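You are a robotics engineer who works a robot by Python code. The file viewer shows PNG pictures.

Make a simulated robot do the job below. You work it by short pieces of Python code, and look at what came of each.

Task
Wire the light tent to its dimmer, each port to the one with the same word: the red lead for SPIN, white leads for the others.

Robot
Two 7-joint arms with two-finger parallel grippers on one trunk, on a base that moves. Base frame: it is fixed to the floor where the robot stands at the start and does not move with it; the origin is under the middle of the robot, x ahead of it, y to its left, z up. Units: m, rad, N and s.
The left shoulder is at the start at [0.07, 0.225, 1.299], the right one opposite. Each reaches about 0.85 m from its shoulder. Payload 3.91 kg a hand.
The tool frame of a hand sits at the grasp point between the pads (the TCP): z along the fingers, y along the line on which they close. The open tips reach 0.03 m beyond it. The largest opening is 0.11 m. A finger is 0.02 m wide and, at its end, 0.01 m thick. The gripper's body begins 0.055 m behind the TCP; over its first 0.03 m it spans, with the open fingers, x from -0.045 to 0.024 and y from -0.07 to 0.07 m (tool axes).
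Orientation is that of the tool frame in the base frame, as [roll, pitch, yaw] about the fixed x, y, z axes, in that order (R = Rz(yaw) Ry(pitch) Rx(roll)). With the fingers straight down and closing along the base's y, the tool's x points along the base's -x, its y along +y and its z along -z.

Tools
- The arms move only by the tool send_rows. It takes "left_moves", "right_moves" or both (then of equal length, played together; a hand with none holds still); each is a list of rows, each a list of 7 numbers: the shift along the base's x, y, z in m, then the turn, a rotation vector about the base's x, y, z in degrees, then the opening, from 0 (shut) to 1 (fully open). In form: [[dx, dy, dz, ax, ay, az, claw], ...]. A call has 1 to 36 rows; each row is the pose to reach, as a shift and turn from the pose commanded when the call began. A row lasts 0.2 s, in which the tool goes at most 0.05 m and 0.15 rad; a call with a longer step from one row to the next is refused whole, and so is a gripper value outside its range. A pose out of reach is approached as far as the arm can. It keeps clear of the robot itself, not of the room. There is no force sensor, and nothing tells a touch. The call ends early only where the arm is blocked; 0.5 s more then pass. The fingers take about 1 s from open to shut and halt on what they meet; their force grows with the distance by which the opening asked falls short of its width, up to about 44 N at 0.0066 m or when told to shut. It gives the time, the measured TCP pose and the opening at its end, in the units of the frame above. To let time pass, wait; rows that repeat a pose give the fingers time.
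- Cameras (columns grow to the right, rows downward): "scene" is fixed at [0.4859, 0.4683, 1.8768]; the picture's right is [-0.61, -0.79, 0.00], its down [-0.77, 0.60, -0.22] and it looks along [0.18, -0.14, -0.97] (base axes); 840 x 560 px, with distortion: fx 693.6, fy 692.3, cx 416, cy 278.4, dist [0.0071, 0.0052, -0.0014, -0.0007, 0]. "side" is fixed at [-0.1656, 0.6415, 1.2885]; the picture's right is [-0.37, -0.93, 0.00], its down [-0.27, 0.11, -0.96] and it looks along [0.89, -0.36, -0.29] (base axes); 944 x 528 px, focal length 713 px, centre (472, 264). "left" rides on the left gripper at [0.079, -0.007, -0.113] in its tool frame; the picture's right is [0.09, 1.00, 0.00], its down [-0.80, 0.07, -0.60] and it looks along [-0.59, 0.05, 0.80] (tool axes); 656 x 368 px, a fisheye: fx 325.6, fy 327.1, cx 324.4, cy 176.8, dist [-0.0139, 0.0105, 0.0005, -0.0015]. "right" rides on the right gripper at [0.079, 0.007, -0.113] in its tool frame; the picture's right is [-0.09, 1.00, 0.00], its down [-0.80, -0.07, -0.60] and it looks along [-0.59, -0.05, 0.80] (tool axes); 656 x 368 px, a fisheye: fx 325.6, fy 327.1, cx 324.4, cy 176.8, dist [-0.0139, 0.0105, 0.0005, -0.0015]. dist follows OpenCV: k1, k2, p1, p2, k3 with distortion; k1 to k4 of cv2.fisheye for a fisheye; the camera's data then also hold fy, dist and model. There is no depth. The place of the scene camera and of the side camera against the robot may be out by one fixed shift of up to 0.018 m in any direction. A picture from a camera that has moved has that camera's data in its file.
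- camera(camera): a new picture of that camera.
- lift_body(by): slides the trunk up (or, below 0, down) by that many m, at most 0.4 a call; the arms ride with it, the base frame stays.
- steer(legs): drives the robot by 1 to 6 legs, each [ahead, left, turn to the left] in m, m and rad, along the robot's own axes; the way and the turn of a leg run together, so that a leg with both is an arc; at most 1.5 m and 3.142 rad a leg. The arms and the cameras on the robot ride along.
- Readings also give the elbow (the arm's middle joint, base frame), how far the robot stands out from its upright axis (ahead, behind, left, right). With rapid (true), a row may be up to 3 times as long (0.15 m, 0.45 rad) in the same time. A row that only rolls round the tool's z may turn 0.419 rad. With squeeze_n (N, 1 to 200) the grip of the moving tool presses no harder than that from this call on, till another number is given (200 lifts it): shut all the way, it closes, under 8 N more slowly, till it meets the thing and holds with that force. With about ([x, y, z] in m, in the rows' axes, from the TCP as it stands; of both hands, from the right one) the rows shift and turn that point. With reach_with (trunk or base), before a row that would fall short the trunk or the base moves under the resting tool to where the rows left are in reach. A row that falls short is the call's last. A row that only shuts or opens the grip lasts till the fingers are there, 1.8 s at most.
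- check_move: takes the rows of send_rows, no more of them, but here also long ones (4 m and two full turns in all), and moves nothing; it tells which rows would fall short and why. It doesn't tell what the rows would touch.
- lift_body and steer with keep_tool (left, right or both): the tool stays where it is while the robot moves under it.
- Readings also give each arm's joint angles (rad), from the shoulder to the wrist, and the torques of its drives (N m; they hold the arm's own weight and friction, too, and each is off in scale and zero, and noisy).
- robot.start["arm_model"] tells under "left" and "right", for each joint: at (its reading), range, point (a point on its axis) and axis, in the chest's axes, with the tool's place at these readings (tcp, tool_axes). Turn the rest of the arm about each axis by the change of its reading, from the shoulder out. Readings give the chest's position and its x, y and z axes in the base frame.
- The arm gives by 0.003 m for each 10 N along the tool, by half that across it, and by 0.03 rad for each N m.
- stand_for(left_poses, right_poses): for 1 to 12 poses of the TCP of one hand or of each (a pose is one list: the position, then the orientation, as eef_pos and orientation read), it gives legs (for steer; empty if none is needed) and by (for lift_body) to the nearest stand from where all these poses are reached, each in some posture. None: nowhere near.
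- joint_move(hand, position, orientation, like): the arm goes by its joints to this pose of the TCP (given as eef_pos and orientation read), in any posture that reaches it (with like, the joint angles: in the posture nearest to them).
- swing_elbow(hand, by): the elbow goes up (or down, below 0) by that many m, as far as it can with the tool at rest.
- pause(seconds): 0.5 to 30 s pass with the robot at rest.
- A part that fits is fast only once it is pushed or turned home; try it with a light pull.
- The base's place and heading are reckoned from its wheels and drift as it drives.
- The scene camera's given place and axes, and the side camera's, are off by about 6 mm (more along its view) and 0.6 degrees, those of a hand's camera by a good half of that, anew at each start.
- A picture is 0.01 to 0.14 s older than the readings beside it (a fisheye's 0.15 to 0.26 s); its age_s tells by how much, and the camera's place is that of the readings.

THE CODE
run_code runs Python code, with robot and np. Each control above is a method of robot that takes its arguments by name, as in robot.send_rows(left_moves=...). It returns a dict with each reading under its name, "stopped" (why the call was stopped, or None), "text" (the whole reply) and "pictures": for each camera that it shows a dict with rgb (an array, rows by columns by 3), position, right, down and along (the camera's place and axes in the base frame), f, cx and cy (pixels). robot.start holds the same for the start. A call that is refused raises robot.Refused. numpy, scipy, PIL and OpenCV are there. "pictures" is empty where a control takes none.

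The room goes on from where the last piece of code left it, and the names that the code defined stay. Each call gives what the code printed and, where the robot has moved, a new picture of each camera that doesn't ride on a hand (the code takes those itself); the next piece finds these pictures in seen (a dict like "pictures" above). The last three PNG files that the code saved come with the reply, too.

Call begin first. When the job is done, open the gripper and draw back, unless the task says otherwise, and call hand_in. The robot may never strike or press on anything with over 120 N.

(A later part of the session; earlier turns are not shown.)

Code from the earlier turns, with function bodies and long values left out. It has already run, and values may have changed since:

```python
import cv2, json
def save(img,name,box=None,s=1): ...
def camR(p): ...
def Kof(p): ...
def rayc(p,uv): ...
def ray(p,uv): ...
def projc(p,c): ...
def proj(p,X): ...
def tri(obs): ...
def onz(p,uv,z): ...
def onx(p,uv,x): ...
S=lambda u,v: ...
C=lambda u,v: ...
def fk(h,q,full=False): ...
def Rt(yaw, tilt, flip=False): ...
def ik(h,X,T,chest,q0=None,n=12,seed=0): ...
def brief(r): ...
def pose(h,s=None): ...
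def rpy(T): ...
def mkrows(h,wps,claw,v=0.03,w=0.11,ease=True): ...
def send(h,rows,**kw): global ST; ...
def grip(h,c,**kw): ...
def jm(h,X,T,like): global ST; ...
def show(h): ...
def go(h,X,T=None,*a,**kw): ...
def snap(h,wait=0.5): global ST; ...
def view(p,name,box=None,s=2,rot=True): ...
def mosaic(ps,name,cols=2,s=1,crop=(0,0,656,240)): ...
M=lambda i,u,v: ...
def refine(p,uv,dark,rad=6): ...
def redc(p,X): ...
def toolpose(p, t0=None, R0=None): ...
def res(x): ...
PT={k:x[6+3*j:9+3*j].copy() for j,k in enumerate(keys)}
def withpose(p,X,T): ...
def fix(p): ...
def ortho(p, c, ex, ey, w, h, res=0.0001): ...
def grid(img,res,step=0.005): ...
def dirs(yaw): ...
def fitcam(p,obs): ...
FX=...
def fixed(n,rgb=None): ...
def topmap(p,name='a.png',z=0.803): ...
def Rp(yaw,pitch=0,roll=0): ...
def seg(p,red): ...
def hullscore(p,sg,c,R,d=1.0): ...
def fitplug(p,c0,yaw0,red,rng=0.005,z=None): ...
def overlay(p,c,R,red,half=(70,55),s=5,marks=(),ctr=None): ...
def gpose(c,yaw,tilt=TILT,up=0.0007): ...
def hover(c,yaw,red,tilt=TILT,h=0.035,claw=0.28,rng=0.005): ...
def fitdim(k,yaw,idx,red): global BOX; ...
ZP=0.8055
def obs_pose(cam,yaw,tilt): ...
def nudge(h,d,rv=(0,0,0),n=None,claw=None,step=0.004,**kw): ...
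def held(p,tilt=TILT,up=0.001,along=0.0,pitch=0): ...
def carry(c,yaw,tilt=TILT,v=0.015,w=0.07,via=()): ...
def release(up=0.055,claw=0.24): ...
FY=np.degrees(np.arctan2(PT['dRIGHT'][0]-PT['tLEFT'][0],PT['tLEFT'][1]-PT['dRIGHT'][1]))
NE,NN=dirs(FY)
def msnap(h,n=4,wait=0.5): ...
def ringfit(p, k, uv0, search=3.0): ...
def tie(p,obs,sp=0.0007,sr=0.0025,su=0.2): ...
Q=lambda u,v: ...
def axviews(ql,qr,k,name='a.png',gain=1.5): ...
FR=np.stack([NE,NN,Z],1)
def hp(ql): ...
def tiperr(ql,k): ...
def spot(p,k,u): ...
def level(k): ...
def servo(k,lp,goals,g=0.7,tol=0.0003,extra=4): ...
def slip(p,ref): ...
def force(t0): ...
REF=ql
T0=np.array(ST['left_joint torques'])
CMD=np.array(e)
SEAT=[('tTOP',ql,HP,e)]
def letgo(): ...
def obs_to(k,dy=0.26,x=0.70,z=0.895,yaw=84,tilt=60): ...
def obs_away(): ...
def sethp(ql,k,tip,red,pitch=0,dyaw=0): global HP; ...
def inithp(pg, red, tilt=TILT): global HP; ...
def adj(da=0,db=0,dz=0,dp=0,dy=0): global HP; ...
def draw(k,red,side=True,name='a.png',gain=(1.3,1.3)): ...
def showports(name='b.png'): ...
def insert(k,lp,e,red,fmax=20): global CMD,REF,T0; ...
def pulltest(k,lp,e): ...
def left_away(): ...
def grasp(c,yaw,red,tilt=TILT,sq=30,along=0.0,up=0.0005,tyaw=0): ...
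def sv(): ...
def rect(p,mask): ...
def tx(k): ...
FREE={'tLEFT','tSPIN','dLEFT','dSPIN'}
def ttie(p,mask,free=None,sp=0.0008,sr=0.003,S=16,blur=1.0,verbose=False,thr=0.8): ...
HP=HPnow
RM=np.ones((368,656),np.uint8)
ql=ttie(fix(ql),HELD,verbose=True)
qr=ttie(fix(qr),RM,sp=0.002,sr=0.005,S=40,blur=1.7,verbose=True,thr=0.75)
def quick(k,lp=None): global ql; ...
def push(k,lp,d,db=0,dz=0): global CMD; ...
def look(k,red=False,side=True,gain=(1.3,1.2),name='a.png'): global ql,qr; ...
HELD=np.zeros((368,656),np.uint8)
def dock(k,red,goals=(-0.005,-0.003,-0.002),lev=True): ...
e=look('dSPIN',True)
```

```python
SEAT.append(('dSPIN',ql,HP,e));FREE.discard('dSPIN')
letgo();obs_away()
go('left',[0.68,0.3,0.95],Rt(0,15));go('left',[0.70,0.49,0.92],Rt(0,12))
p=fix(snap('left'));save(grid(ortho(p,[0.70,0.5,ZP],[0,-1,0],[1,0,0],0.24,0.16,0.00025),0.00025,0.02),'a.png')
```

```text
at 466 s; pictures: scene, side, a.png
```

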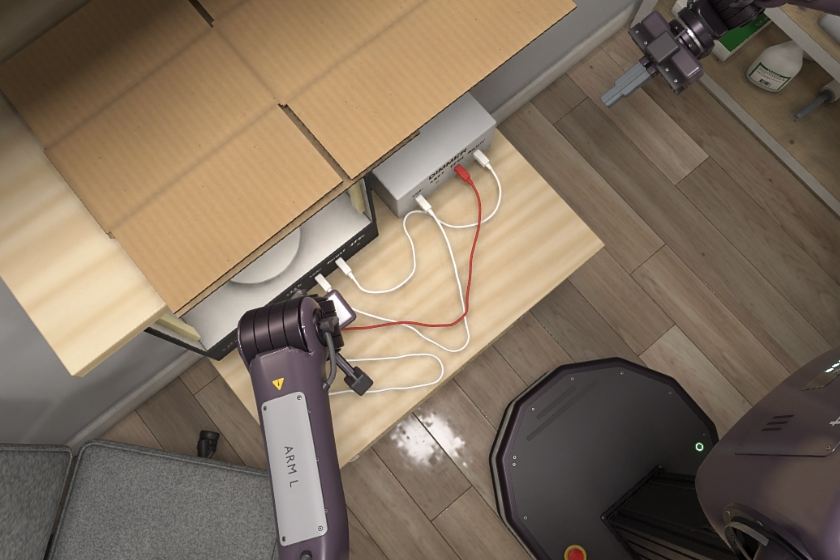

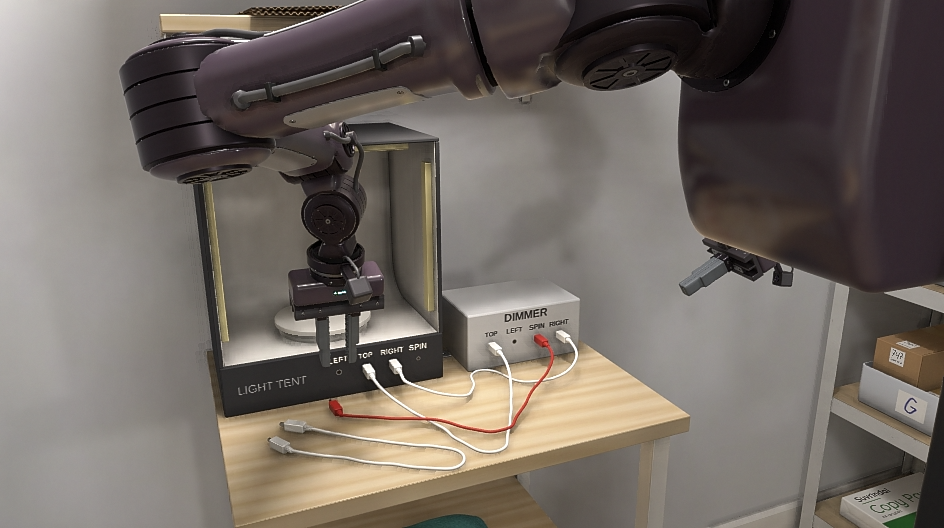

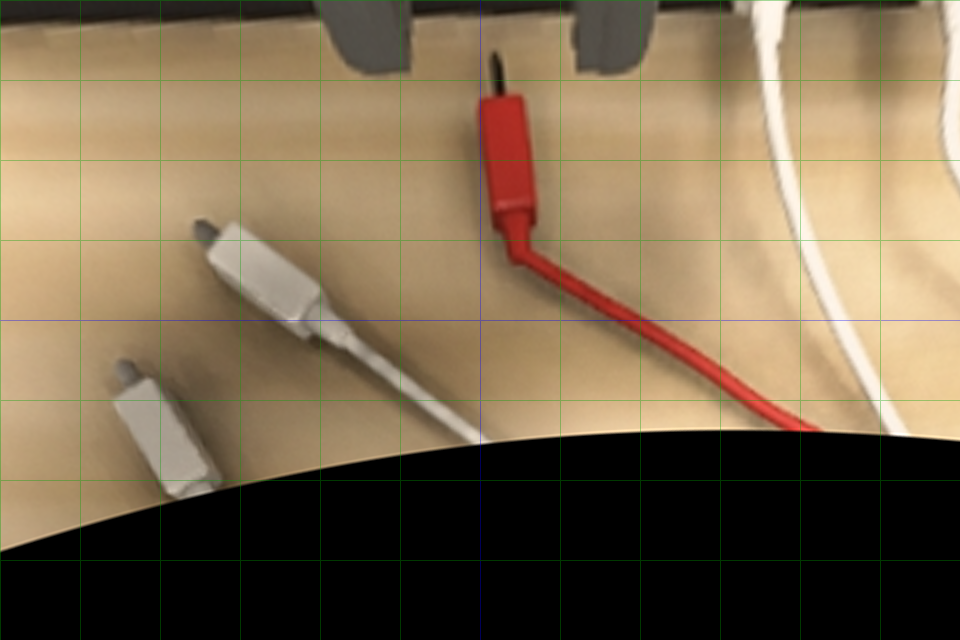

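```python
c,yaw,sc=fitplug(p,np.array([0.739,0.493,ZP]),6,True)
c,yaw,p=hover(c,yaw,True,claw=0.24)
pg=grasp(c,yaw,True);inithp(pg,True)
nudge('left',[-0.005,0,0.03],step=0.008)
carry([0.732,0.48,0.868],5,v=0.01);carry([0.735,0.358,0.868],FY,v=0.012)
carry(PT['tSPIN']-NE*0.041,FY,v=0.008);show('left')
obs_to('tSPIN',z=0.915,tilt=56,x=0.69,yaw=80)
e=look('tSPIN',True);showports()
```

```text
plug [0.7399 0.4932 0.8055] 6.3 score 0.55
pre-grasp: plug [0.74   0.4932 0.8055] 6.2 score 0.51 step [-0.002   0.0014 -0.0051]
width 0.0108 tool [0.7263 0.4917 0.8329]
left [0.7274 0.3565 0.8659] [-179.68   28.3  -178.93] w 0.0108 q [ 0.98  0.75 -1.48  1.54 -0.73 -0.68  2.02] elbow [0.4261, 0.5851, 1.1918]
left ttie [ 0.1 -0.8 -0.5 -0.6 -3.4 -0.5] (29, 0.13, 0.3)
right ttie [ 0.7  3.2 -0.8 -6.7 -3.1 -3.8] (20, 0.16, 0.48)
tip (ahead,left,up) mm [-12.79   0.53  -0.17] yaw,pitch [-0.3  0.6]
at 484 s; pictures: scene, side, a.png, b.png
```

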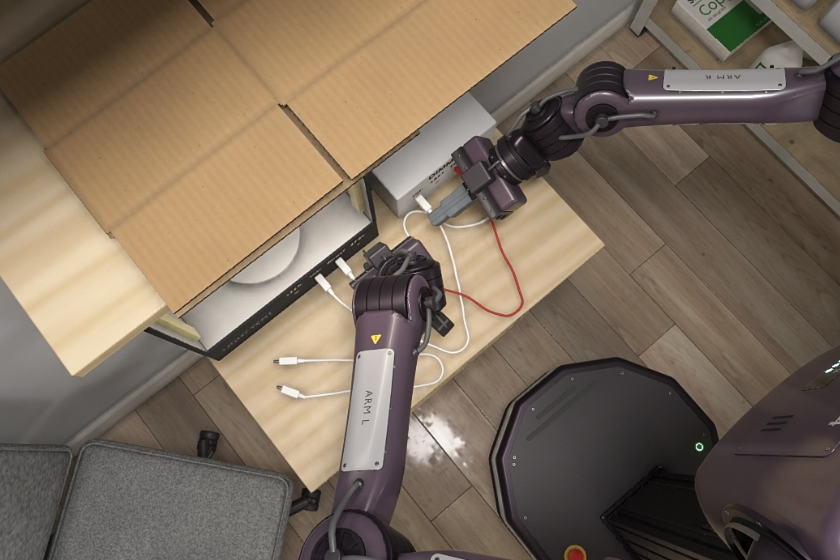

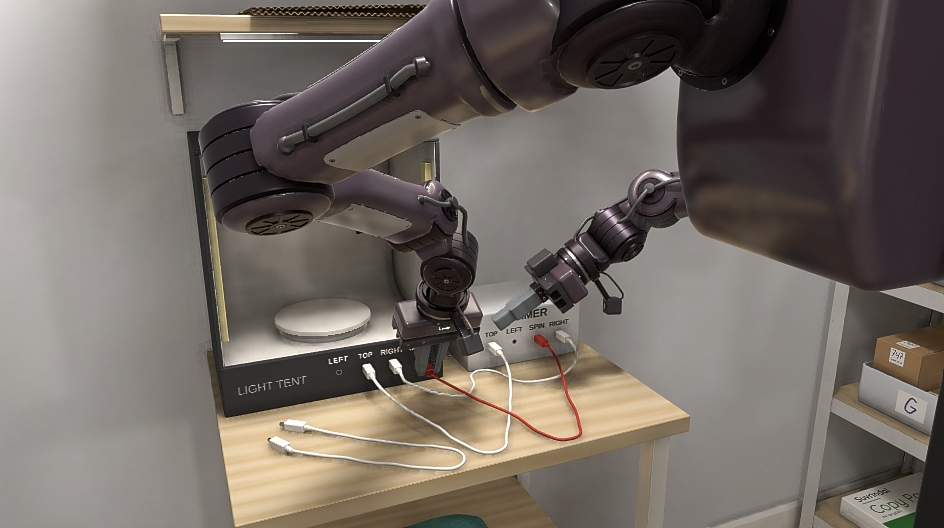

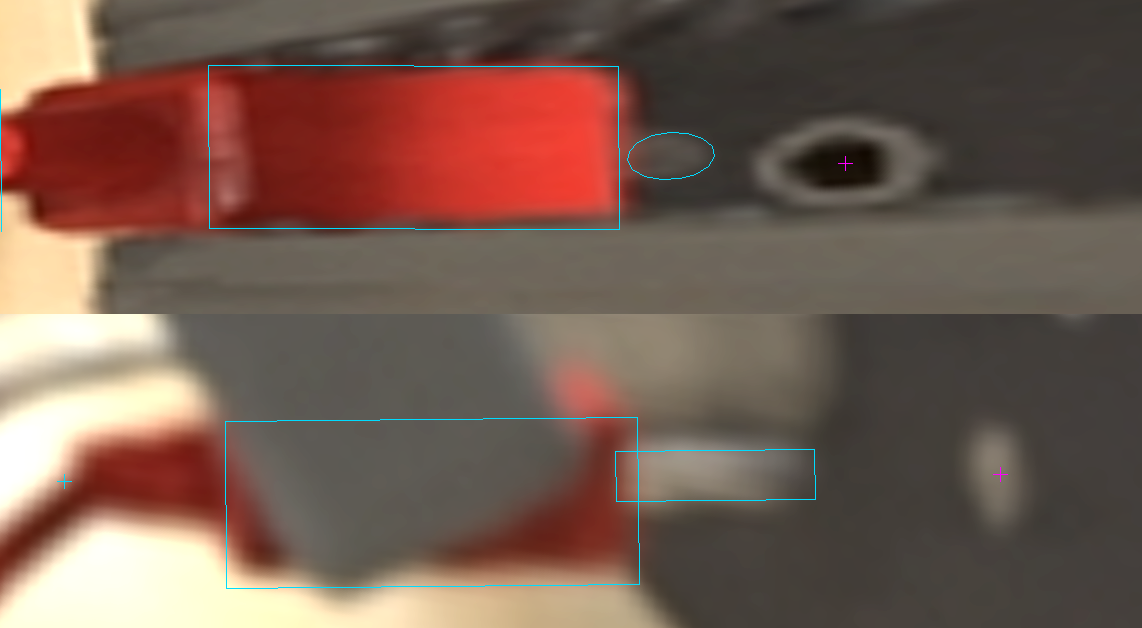

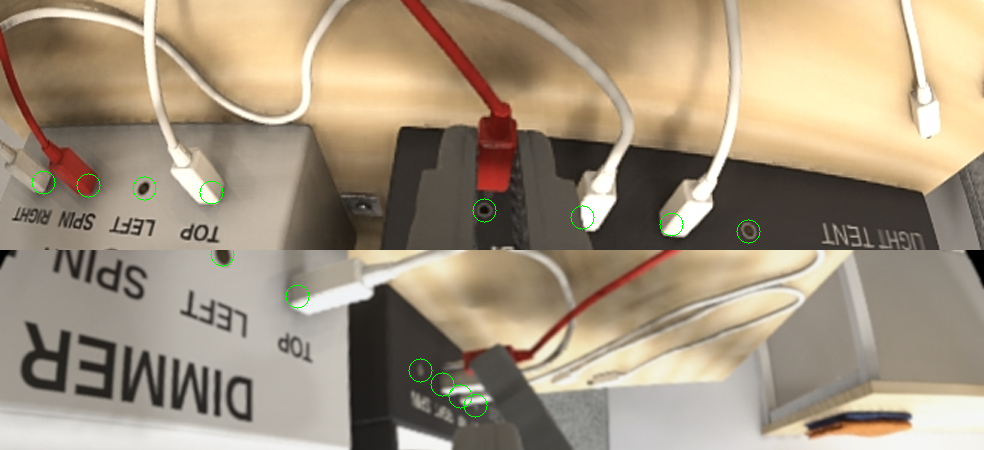

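```python
adj(da=0.1,dz=0.35,dp=-0.4)
ok,e=dock('tSPIN',True,goals=(-0.008,-0.004))
e=look('tSPIN',True)
```

```text
held at [0.0003 0.0003 0.0303]
tip [-12.69   0.61  -0.06] ang [-0.3  0.2] (29, 0.12, 0.29) 
tip [-13.04   0.88  -0.28] ang [-0.3 -0.2] (29, 0.14, 0.29) 
tip [-8.71 -0.86 -0.08] ang [-0.2 -0.2] (28, 0.14, 0.35) 
tip [-4.94 -0.53  0.95] ang [-0.2 -0.2] (27, 0.12, 0.29) 
tip [-4.98 -0.54  0.86] ang [-0.2 -0.2] (27, 0.14, 0.28) 
tip [-1.98 -0.27  0.39] ang [-0.2 -0.2] (27, 0.13, 0.3) 
tip [-2.4  -0.1  -0.71] ang [-0.3 -0.2] (27, 0.12, 0.31) 
tip [-1.9  -0.3  -0.76] ang [-0.2 -0.2] (27, 0.1, 0.27) 
tip [-1.22  0.34  0.23] ang [-0.2 -0.2] (26, 0.14, 0.3) 
tip [ 1.05 -0.23  0.11] ang [-0.3 -0.1] (25, 0.12, 0.33) cmd 0.8 N [ 0.4  0.2 -0.9] slip 0.0
tip [ 2.69 -0.08 -0.49] ang [-0.2 -0.2] (25, 0.13, 0.34) cmd 2.8 N [ 0.5 -0.4  0.4] slip 0.0
tip [ 3.76 -0.08 -0.43] ang [-0.2 -0.4] (25, 0.13, 0.33) cmd 4.8 N [1.5 0.1 4.3] slip 0.0
tip [ 6.27 -0.07 -0.45] ang [-0.3 -0.3] (25, 0.14, 0.32) cmd 6.8 N [2.7 0.8 0.9] slip 0.0
tip [ 7.53 -0.06 -0.46] ang [-0.3 -0.3] (26, 0.15, 0.33) cmd 8.8 N [3.  0.5 1.2] slip 0.0
tip [ 8.36 -0.05 -0.46] ang [-0.3 -0.6] (26, 0.15, 0.34) cmd 10.8 N [4.6 1.1 3.9] slip 0.0
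tip [ 8.95 -0.07 -0.46] ang [-0.4 -0.7] (26, 0.13, 0.31) cmd 12.8 N [5.8 1.4 4. ] slip 0.0
tip [12.06 -0.09 -0.45] ang [-0.3 -0.5] (25, 0.13, 0.33) cmd 14.8 N [ 6.4 -0.1  1.9] slip 0.0
tip [13.24 -0.09 -0.47] ang [-0.3 -0.6] (25, 0.14, 0.33) cmd 16.8 N [6.6 0.2 1.8] slip 0.0
tip [14.18 -0.09 -0.46] ang [-0.4 -0.6] (26, 0.16, 0.31) cmd 18.8 N [8.1 0.4 1.9] slip 0.0
tip [14.21 -0.11 -0.5 ] ang [-0.3 -0.8] (25, 0.17, 0.33) cmd 20.8 N [12.   0.1  2.3] slip 0.0
HOME
tip [14.24 -0.1  -0.39] ang [-0.2 -0.2] (25, 0.13, 0.37) cmd 14.2 N [2.3 0.6 2.2] slip 0.0
tip [14.14 -0.07 -0.33] ang [-0.   0.4] (26, 0.14, 0.32) cmd 12.0 N [-4.1 -0.5 -1.9] slip 0.0
held under pull: True
tip [14.12 -0.09 -0.45] ang [-0.2 -0.3] (26, 0.14, 0.35) cmd 18.2 N [ 5.4 -1.2 -2. ] slip 0.0
tip [14.16 -0.1  -0.41] ang [-0.1  0. ] (26, 0.13, 0.29) cmd 15.2 N [ 2.2 -1.4 -3.3] slip 0.0
OK
left ttie [-0.1 -1.1 -0.1  0.7 -5.5 -0.7] (26, 0.15, 0.3)
right ttie [ 1.1  3.3 -0.8 -6.4 -1.7 -3.5] (16, 0.12, 0.34)
tip (ahead,left,up) mm [14.15 -0.1  -0.41] yaw,pitch [-0.1  0.1]
at 514 s; pictures: scene, side, a.png
```

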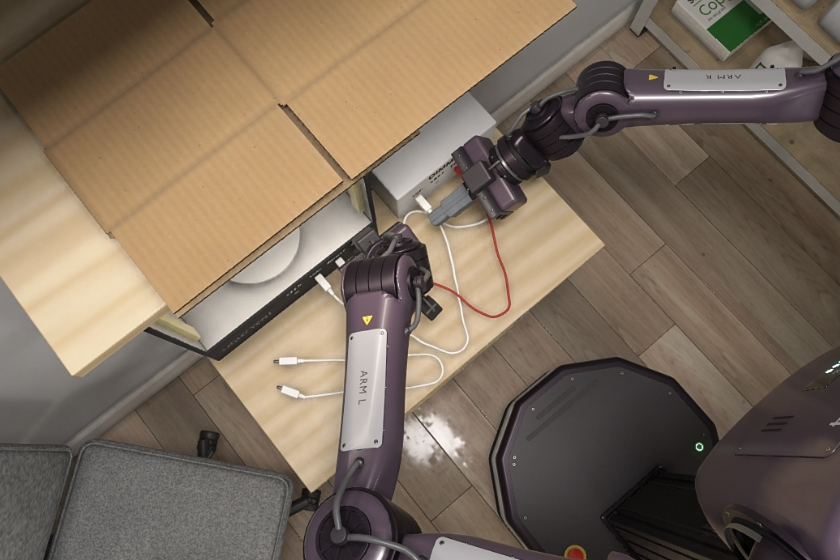

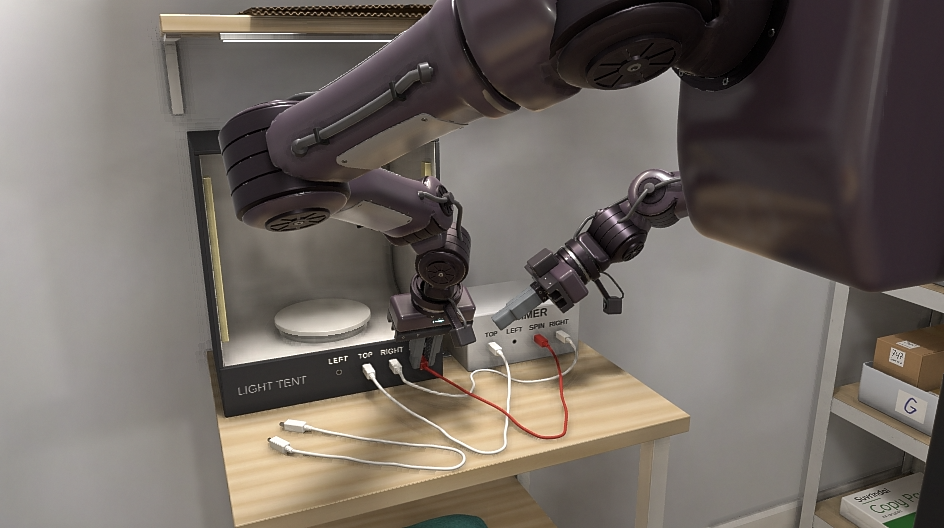

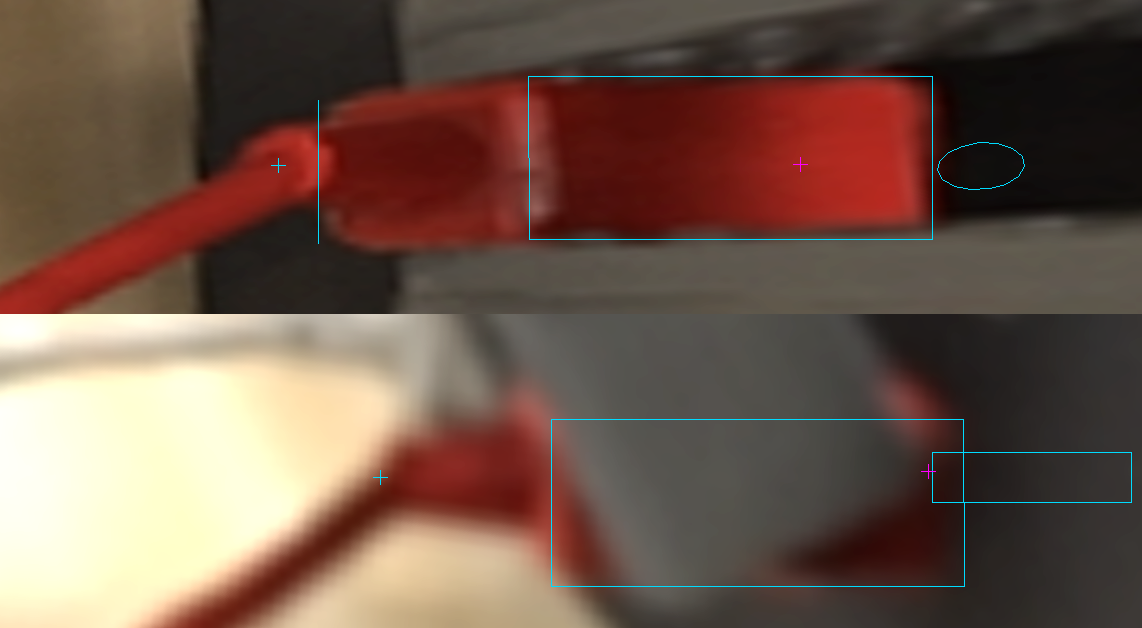

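```python
SEAT.append(('tSPIN',ql,HP,e));FREE.discard('tSPIN')
letgo();obs_away()
go('left',[0.68,0.52,0.91],Rt(20,25));show('left')
X,T=gpose(np.array([0.7103,0.5531,ZP]),52.6)
chk=robot.check_move(left_moves=mkrows('left',[(X+[0,0,0.06],T),(X,T)],0.25))['text'];print(chk)
if 'every row' in chk:
    c,yaw,p=hover(np.array([0.7103,0.5531,ZP]),52.6,False,claw=0.25);show('left');view(p,'b.png',(0,0,656,230))
```

```text
SHORT right [-0.0005 -0.0027 -0.0013] 0.007 
SHORT left [-0.001   0.0034 -0.0028] 0.005 
left [0.679  0.5234 0.9072] [-179.79   24.98 -159.68] w 0.0227 q [ 0.94  1.14 -1.35  1.71 -0.9  -0.6   2.26] elbow [0.3531, 0.6601, 1.2388]
every row is in reach
plug [0.711  0.5538 0.8055] 51.9 score 0.43
left [0.7029 0.5425 0.8674] [ 179.79   27.96 -127.31] w 0.0279 q [ 0.93  0.89 -1.32  1.41 -1.08 -0.81  2.81] elbow [0.3977, 0.6165, 1.1995]
at 525 s; pictures: scene, side, a.png, b.png
```

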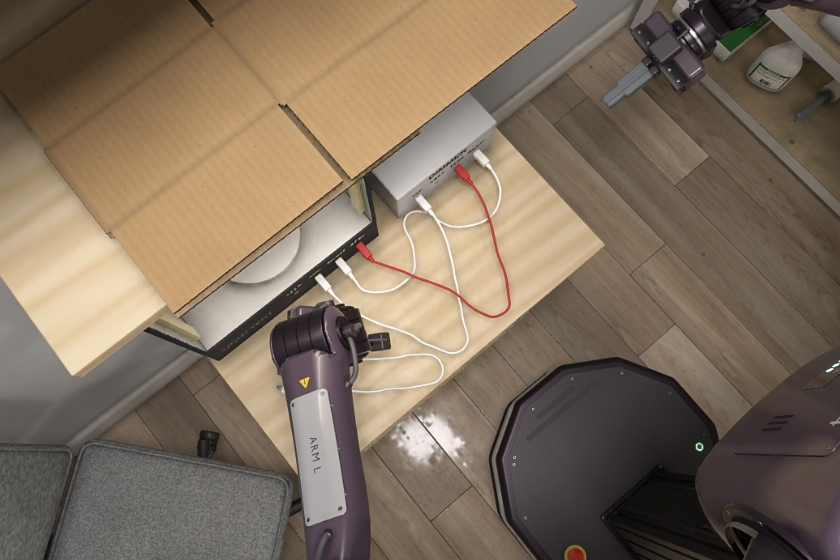

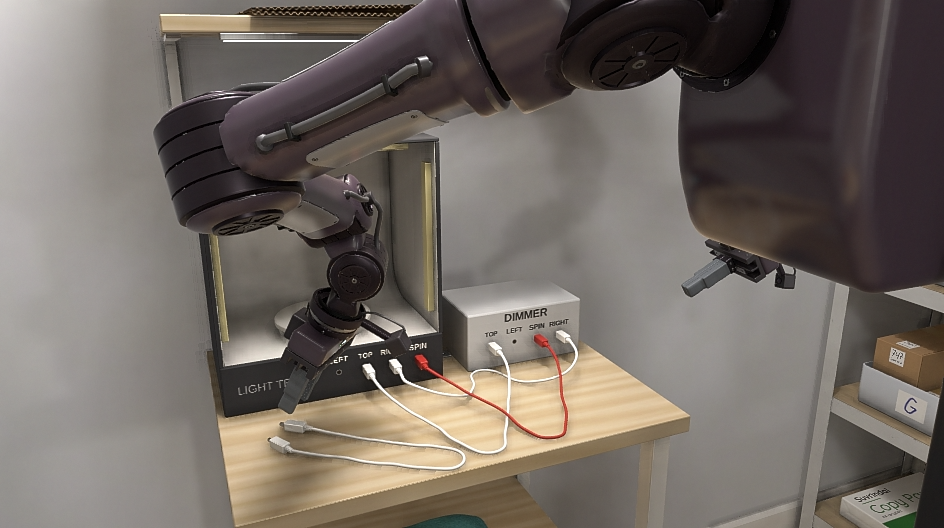

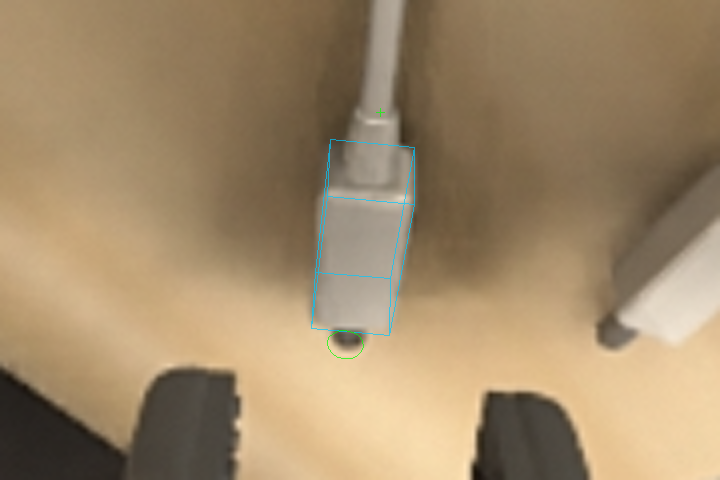

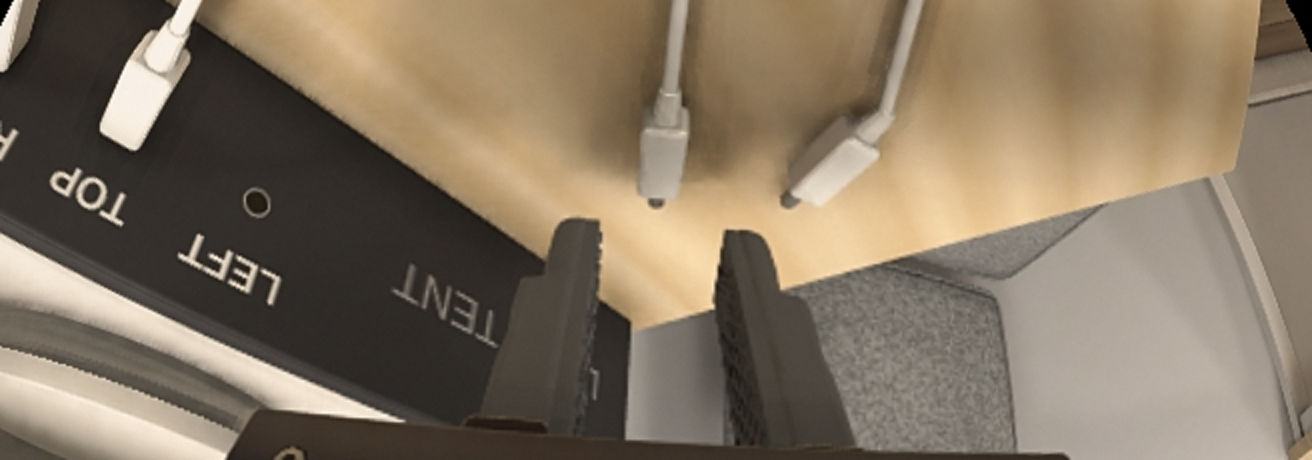

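```python
pg=grasp(c,yaw,False);inithp(pg,False)
nudge('left',[0,0,0.03],step=0.008)
for a,b in [([0.715,0.51,0.875],38),([0.73,0.41,0.905],8),([0.728,0.30,0.895],-20),([0.73,0.205,0.872],-15),([0.74,0.198,0.865],FY)]:
    carry(a,b,v=0.012)
carry(PT['dLEFT']-NE*0.0365,FY,v=0.008);show('left')
obs_to('dLEFT',z=0.935,tilt=52,x=0.69,yaw=80)
e=look('dLEFT',False,gain=(1.2,1.1));showports()
```

```text
pre-grasp: plug [0.7106 0.5535 0.8055] 52.2 score 0.32 step [-0.0002 -0.0004 -0.0058]
width 0.011 tool [0.702  0.5421 0.8316]
SHORT left [ 0.0012  0.0031 -0.0006] 0.007 
left [0.7371 0.2002 0.8655] [-179.74   28.3  -178.71] w 0.011 q [ 1.01  0.31 -1.46  1.28 -0.87 -0.83  2.19] elbow [0.4805, 0.4675, 1.1674]
left ttie [ 0.2 -0.7 -0.3 -0.7  0.2 -1.5] (17, 0.06, 0.34)
right ttie [ 1.   2.8 -1.2 -3.5 -3.8 -2.9] (18, 0.12, 0.56)
tip (ahead,left,up) mm [-11.53   2.62   0.7 ] yaw,pitch [-0.   0.1]
at 547 s; pictures: scene, side, a.png, b.png
```

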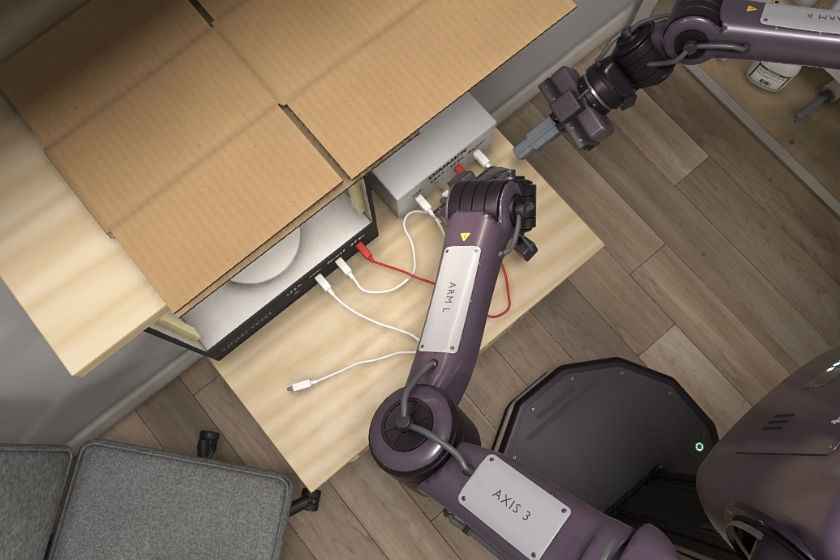

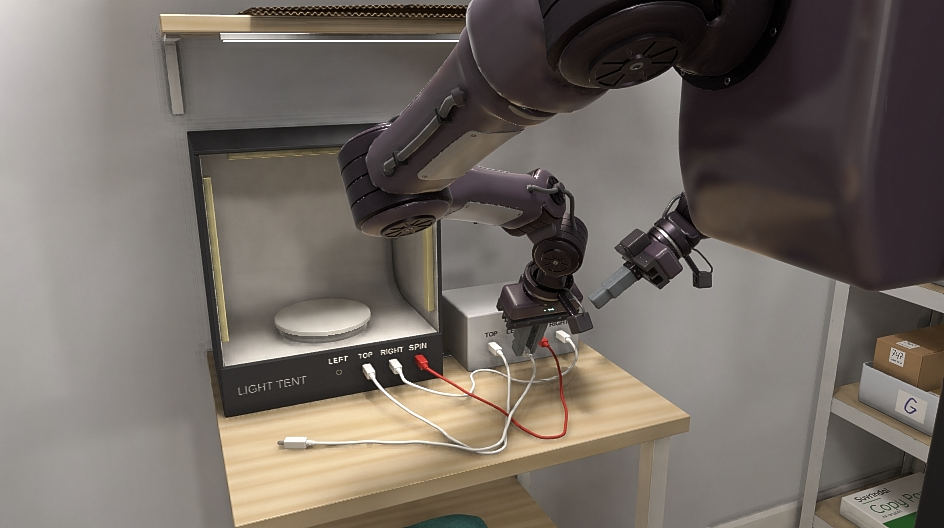

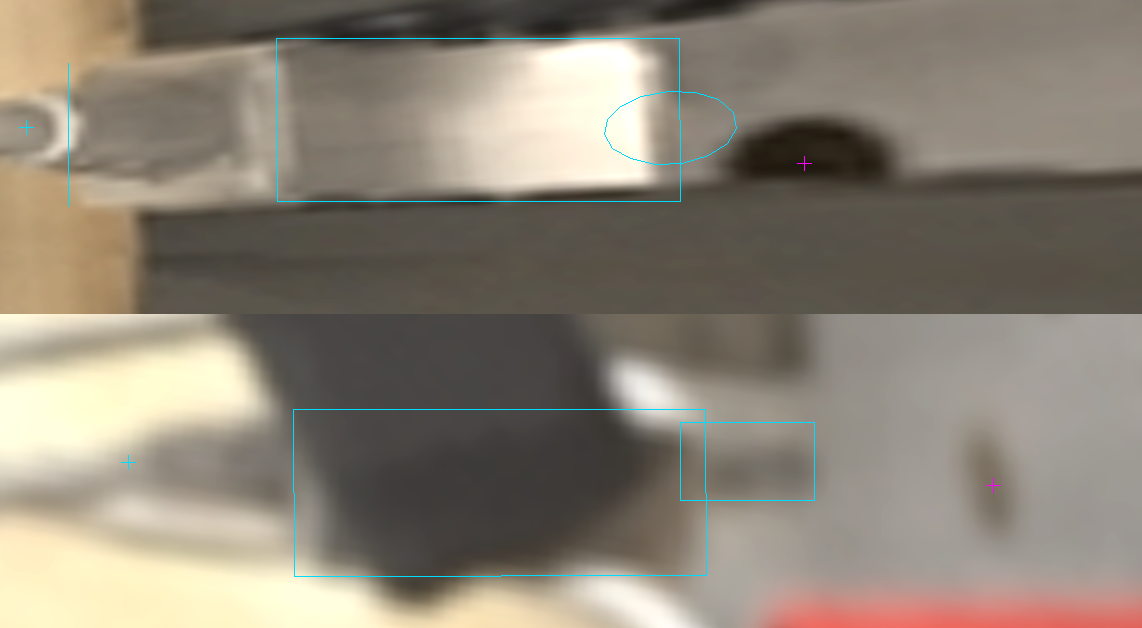

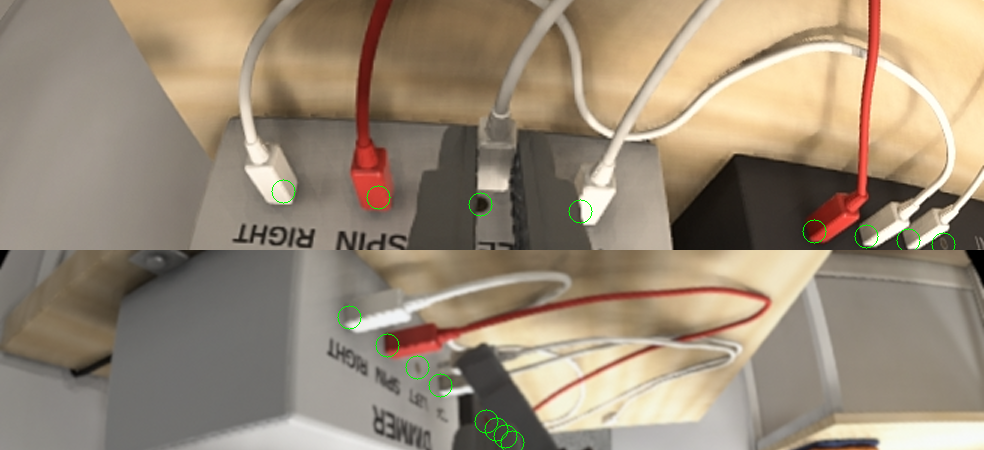

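```python
adj(da=-0.1,dz=-0.55,dp=-0.2)
ok,e=dock('dLEFT',False,goals=(-0.008,-0.004))
e=look('dLEFT',False,gain=(1.2,1.1))
```

```text
held at [0.0004 0.0003 0.03  ]
tip [-11.64   2.58   0.1 ] ang [-0.  -0.1] (17, 0.06, 0.35) 
tip [-11.67   2.54   0.1 ] ang [-0.  -0.1] (17, 0.06, 0.36) 
tip [-8.09 -0.03  0.08] ang [ 0.  -0.1] (16, 0.06, 0.34) 
tip [-5.13 -0.38  0.09] ang [-0.  -0.1] (16, 0.06, 0.35) 
tip [-5.17 -0.32 -0.05] ang [-0.  -0.1] (16, 0.07, 0.33) 
tip [-2.4   0.22 -0.04] ang [ 0.  -0.1] (15, 0.06, 0.33) 
tip [-0.44 -0.23  0.62] ang [-0.1 -0.1] (15, 0.06, 0.39) cmd -0.4 N [ 0.3  1.2 -0.6] slip 0.0
tip [ 0.75 -0.23  0.67] ang [-0.1 -0.2] (14, 0.07, 0.16) cmd 1.6 N [1.7 0.6 1.2] slip 0.0
tip [ 1.98 -0.27  0.63] ang [-0.  -0.3] (15, 0.08, 0.23) cmd 3.6 N [2.7 0.4 2. ] slip 0.0
tip [ 3.31 -0.28  0.63] ang [-0.1 -0.4] (15, 0.07, 0.17) cmd 5.6 N [4.7 1.3 2. ] slip 0.0
tip [ 4.03 -0.27  0.62] ang [-0.2 -0.6] (15, 0.07, 0.22) cmd 7.6 N [6.6 1.4 2.3] slip 0.0
tip [ 5.14 -0.3   0.58] ang [-0.1 -0.5] (15, 0.06, 0.18) cmd 9.6 N [ 9.1 -0.2 -0.2] slip 0.0
tip [ 8.75 -0.26  0.55] ang [-0.1 -0.5] (15, 0.08, 0.16) cmd 11.6 N [ 6.9  0.5 -0.4] slip 0.0
tip [ 9.01 -0.27  0.53] ang [-0.2 -0.6] (15, 0.07, 0.13) cmd 13.6 N [8.5 0.7 2. ] slip 0.0
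tip [ 9.03 -0.27  0.53] ang [-0.2 -0.6] (15, 0.07, 0.15) cmd 15.6 N [11.8 -0.1 -0.2] slip 0.0
HOME
tip [ 9.01 -0.25  0.56] ang [-0.1 -0.2] (15, 0.07, 0.18) cmd 9.0 N [ 3.3  0.5 -0.7] slip 0.0
tip [ 9.03 -0.24  0.58] ang [-0.   0.1] (15, 0.06, 0.13) cmd 6.8 N [-2.6  1.1 -0.1] slip 0.0
held under pull: True
tip [ 9.02 -0.25  0.54] ang [-0.1 -0.5] (15, 0.06, 0.12) cmd 13.0 N [7.1 0.2 1.1] slip 0.0
tip [ 9.03 -0.25  0.54] ang [-0.1 -0.3] (15, 0.06, 0.15) cmd 10.0 N [4.1 0.4 0.1] slip 0.0
OK
left ttie [-0.1 -0.6  0.5 -1.1 -0.2 -1.7] (15, 0.06, 0.15)
right ttie [ 0.2  2.5 -1.5 -1.7 -1.2 -1.4] (15, 0.2, 0.65)
tip (ahead,left,up) mm [ 9.03 -0.25  0.54] yaw,pitch [-0.1 -0.3]
at 569 s; pictures: scene, side, a.png
```

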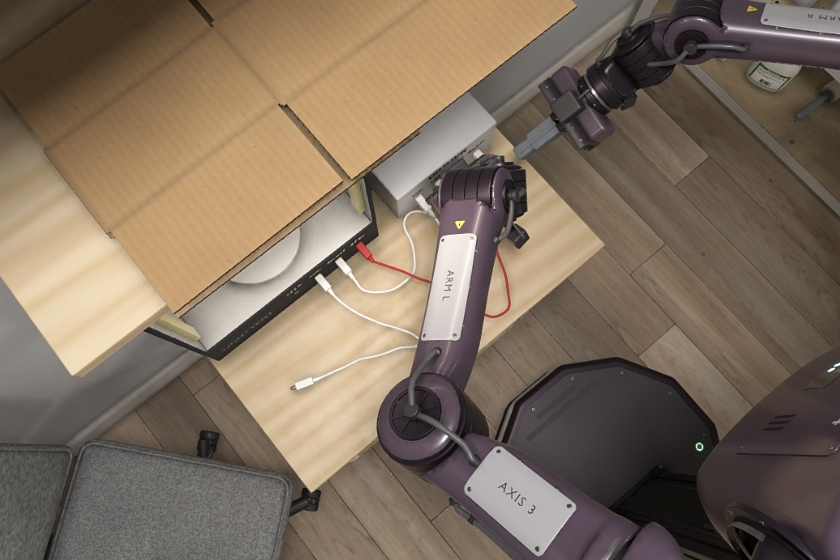

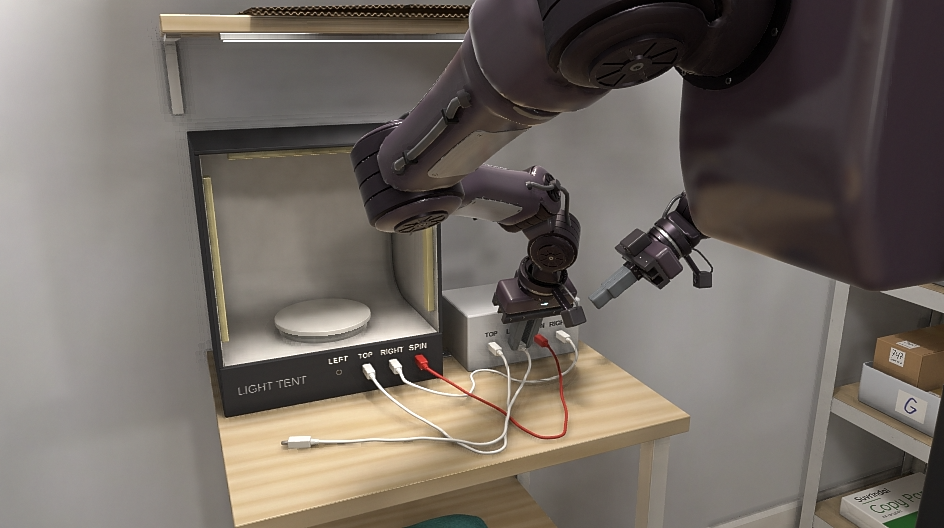

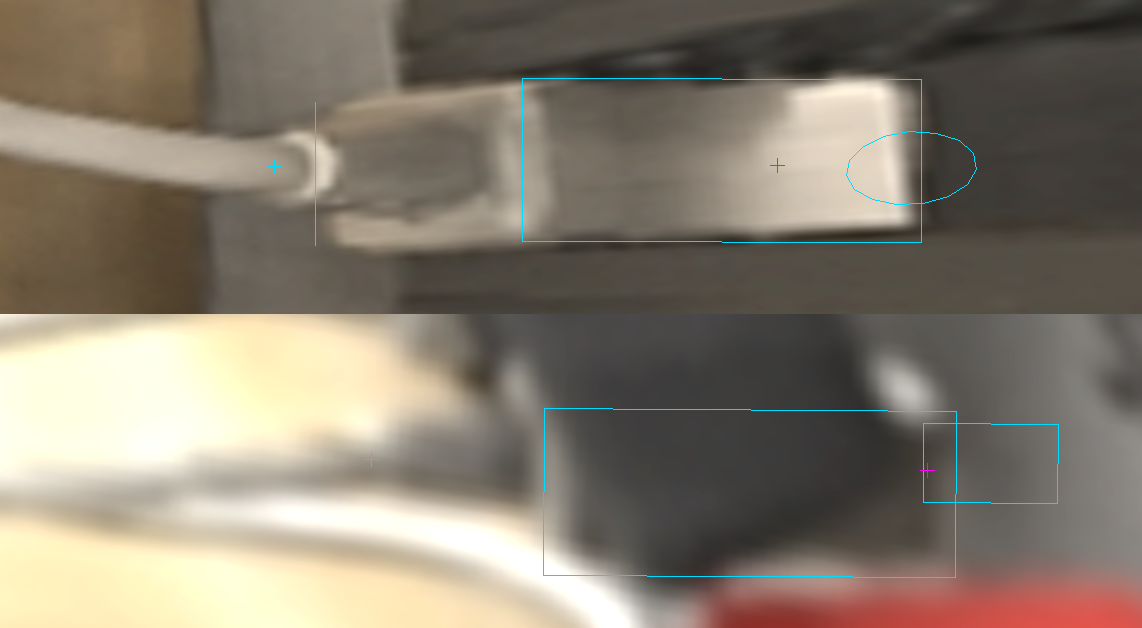

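```python
SEAT.append(('dLEFT',ql,HP,e));FREE.discard('dLEFT')
letgo();obs_away()
go('left',[0.68,0.3,0.94],Rt(0,20));go('left',[0.65,0.53,0.91],Rt(35,20));show('left')
c0=onz(FX['scene'],(303,385),ZP);p=fix(snap('left'));c,yaw,sc=fitplug(p,c0,70,False);print(c0,c,yaw,sc)
save(overlay(p,c,Rp(yaw),False,half=(90,60),s=4),'a.png')
X,T=gpose(c,yaw)
print(robot.check_move(left_moves=mkrows('left',[(X+[0,0,0.06],T),(X,T)],0.25))['text'])
```

```text
SHORT right [-0.0022  0.0028  0.0007] 0.007 
SHORT left [-0.0031  0.0025  0.0009] 0.003 
left [0.6469 0.5325 0.9109] [ 179.85   19.94 -144.96] w 0.0229 q [ 0.81  1.13 -1.13  1.73 -1.16 -0.65  2.59] elbow [0.3488, 0.6552, 1.2238]
[0.6659 0.559  0.8055] [0.6673 0.5538 0.8055] 71.48214940961248 0.4628257839393651
every row is in reach
at 580 s; pictures: scene, side, a.png
```

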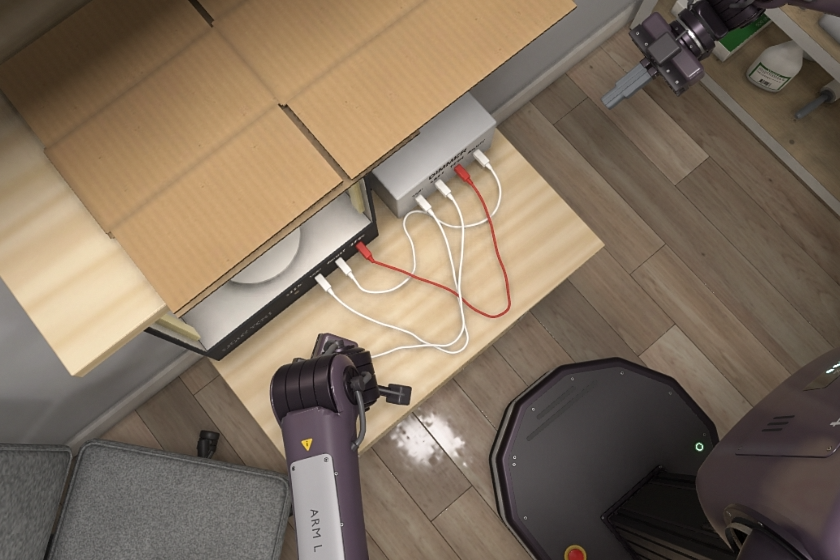

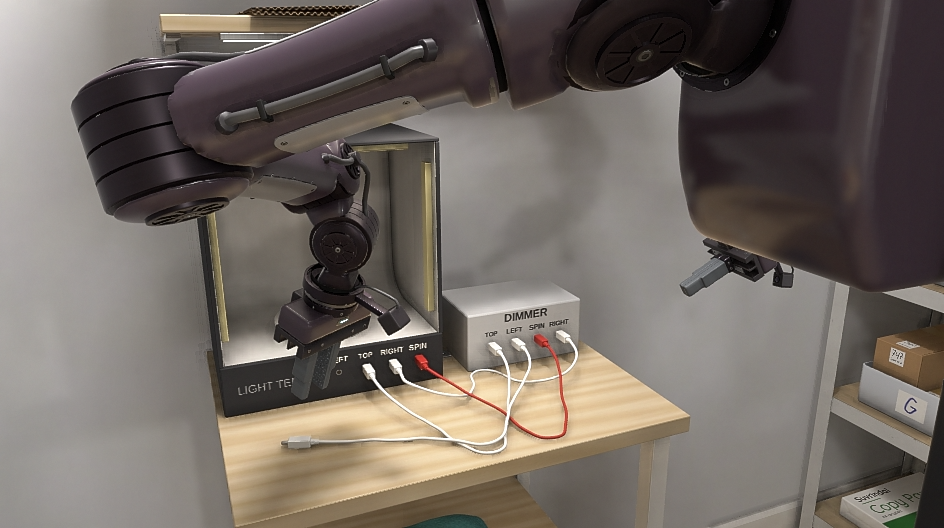

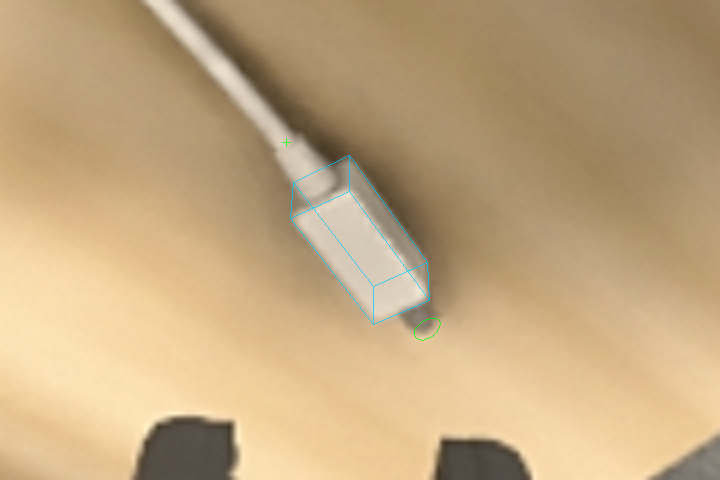

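```python
c,yaw,p=hover(c,yaw,False,claw=0.28);show('left')
pg=grasp(c,yaw,False);inithp(pg,False)
nudge('left',[0,0,0.018],step=0.006)
carry([0.695,0.525,0.83],42,v=0.01);carry([0.72,0.487,0.838],12,v=0.01)
carry(PT['tLEFT']-NE*0.0365,FY,v=0.008);show('left')
obs_to('tLEFT',dy=0.285,z=0.945,tilt=52,x=0.665,yaw=76);show('right')
e=look('tLEFT',False,gain=(1.3,1.4));showports()
```

```text
SHORT left [ 0.0027 -0.0033  0.0009] 0.005 
plug [0.667  0.5546 0.8055] 71.0 score 0.39
left [0.6628 0.5421 0.8663] [-179.79   27.79 -108.46] w 0.031 q [ 0.24  0.54 -0.21  1.47 -1.06 -1.46  2.44] elbow [0.312, 0.5434, 1.0715]
pre-grasp: plug [0.6669 0.5539 0.8055] 71.8 score 0.32 step [ 0.0008 -0.002  -0.0041]
width 0.0109 tool [0.6626 0.5403 0.8328]
left [0.7303 0.4758 0.865 ] [ 179.91   27.96 -178.93] w 0.0109 q [ 0.5   0.87 -0.78  1.5  -0.76 -0.66  1.52] elbow [0.3432, 0.6143, 1.1483]
right [0.7046 0.3222 0.9368] [-179.97   52.02 -103.88] w 0.0 q [ 0.99  0.24 -1.4   1.23 -0.58 -0.02  0.89] elbow [0.482, -0.1059, 1.1578]
left ttie [ 0.  -0.7 -0.2  0.  -0.5  0.4] (16, 0.1, 0.29)
right ttie [ 0.7  2.  -0.3 -5.6 -1.2 -6. ] (18, 0.13, 0.34)
tip (ahead,left,up) mm [-12.65   1.01  -1.29] yaw,pitch [-0.   0.1]
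at 600 s; pictures: scene, side, a.png, b.png
```

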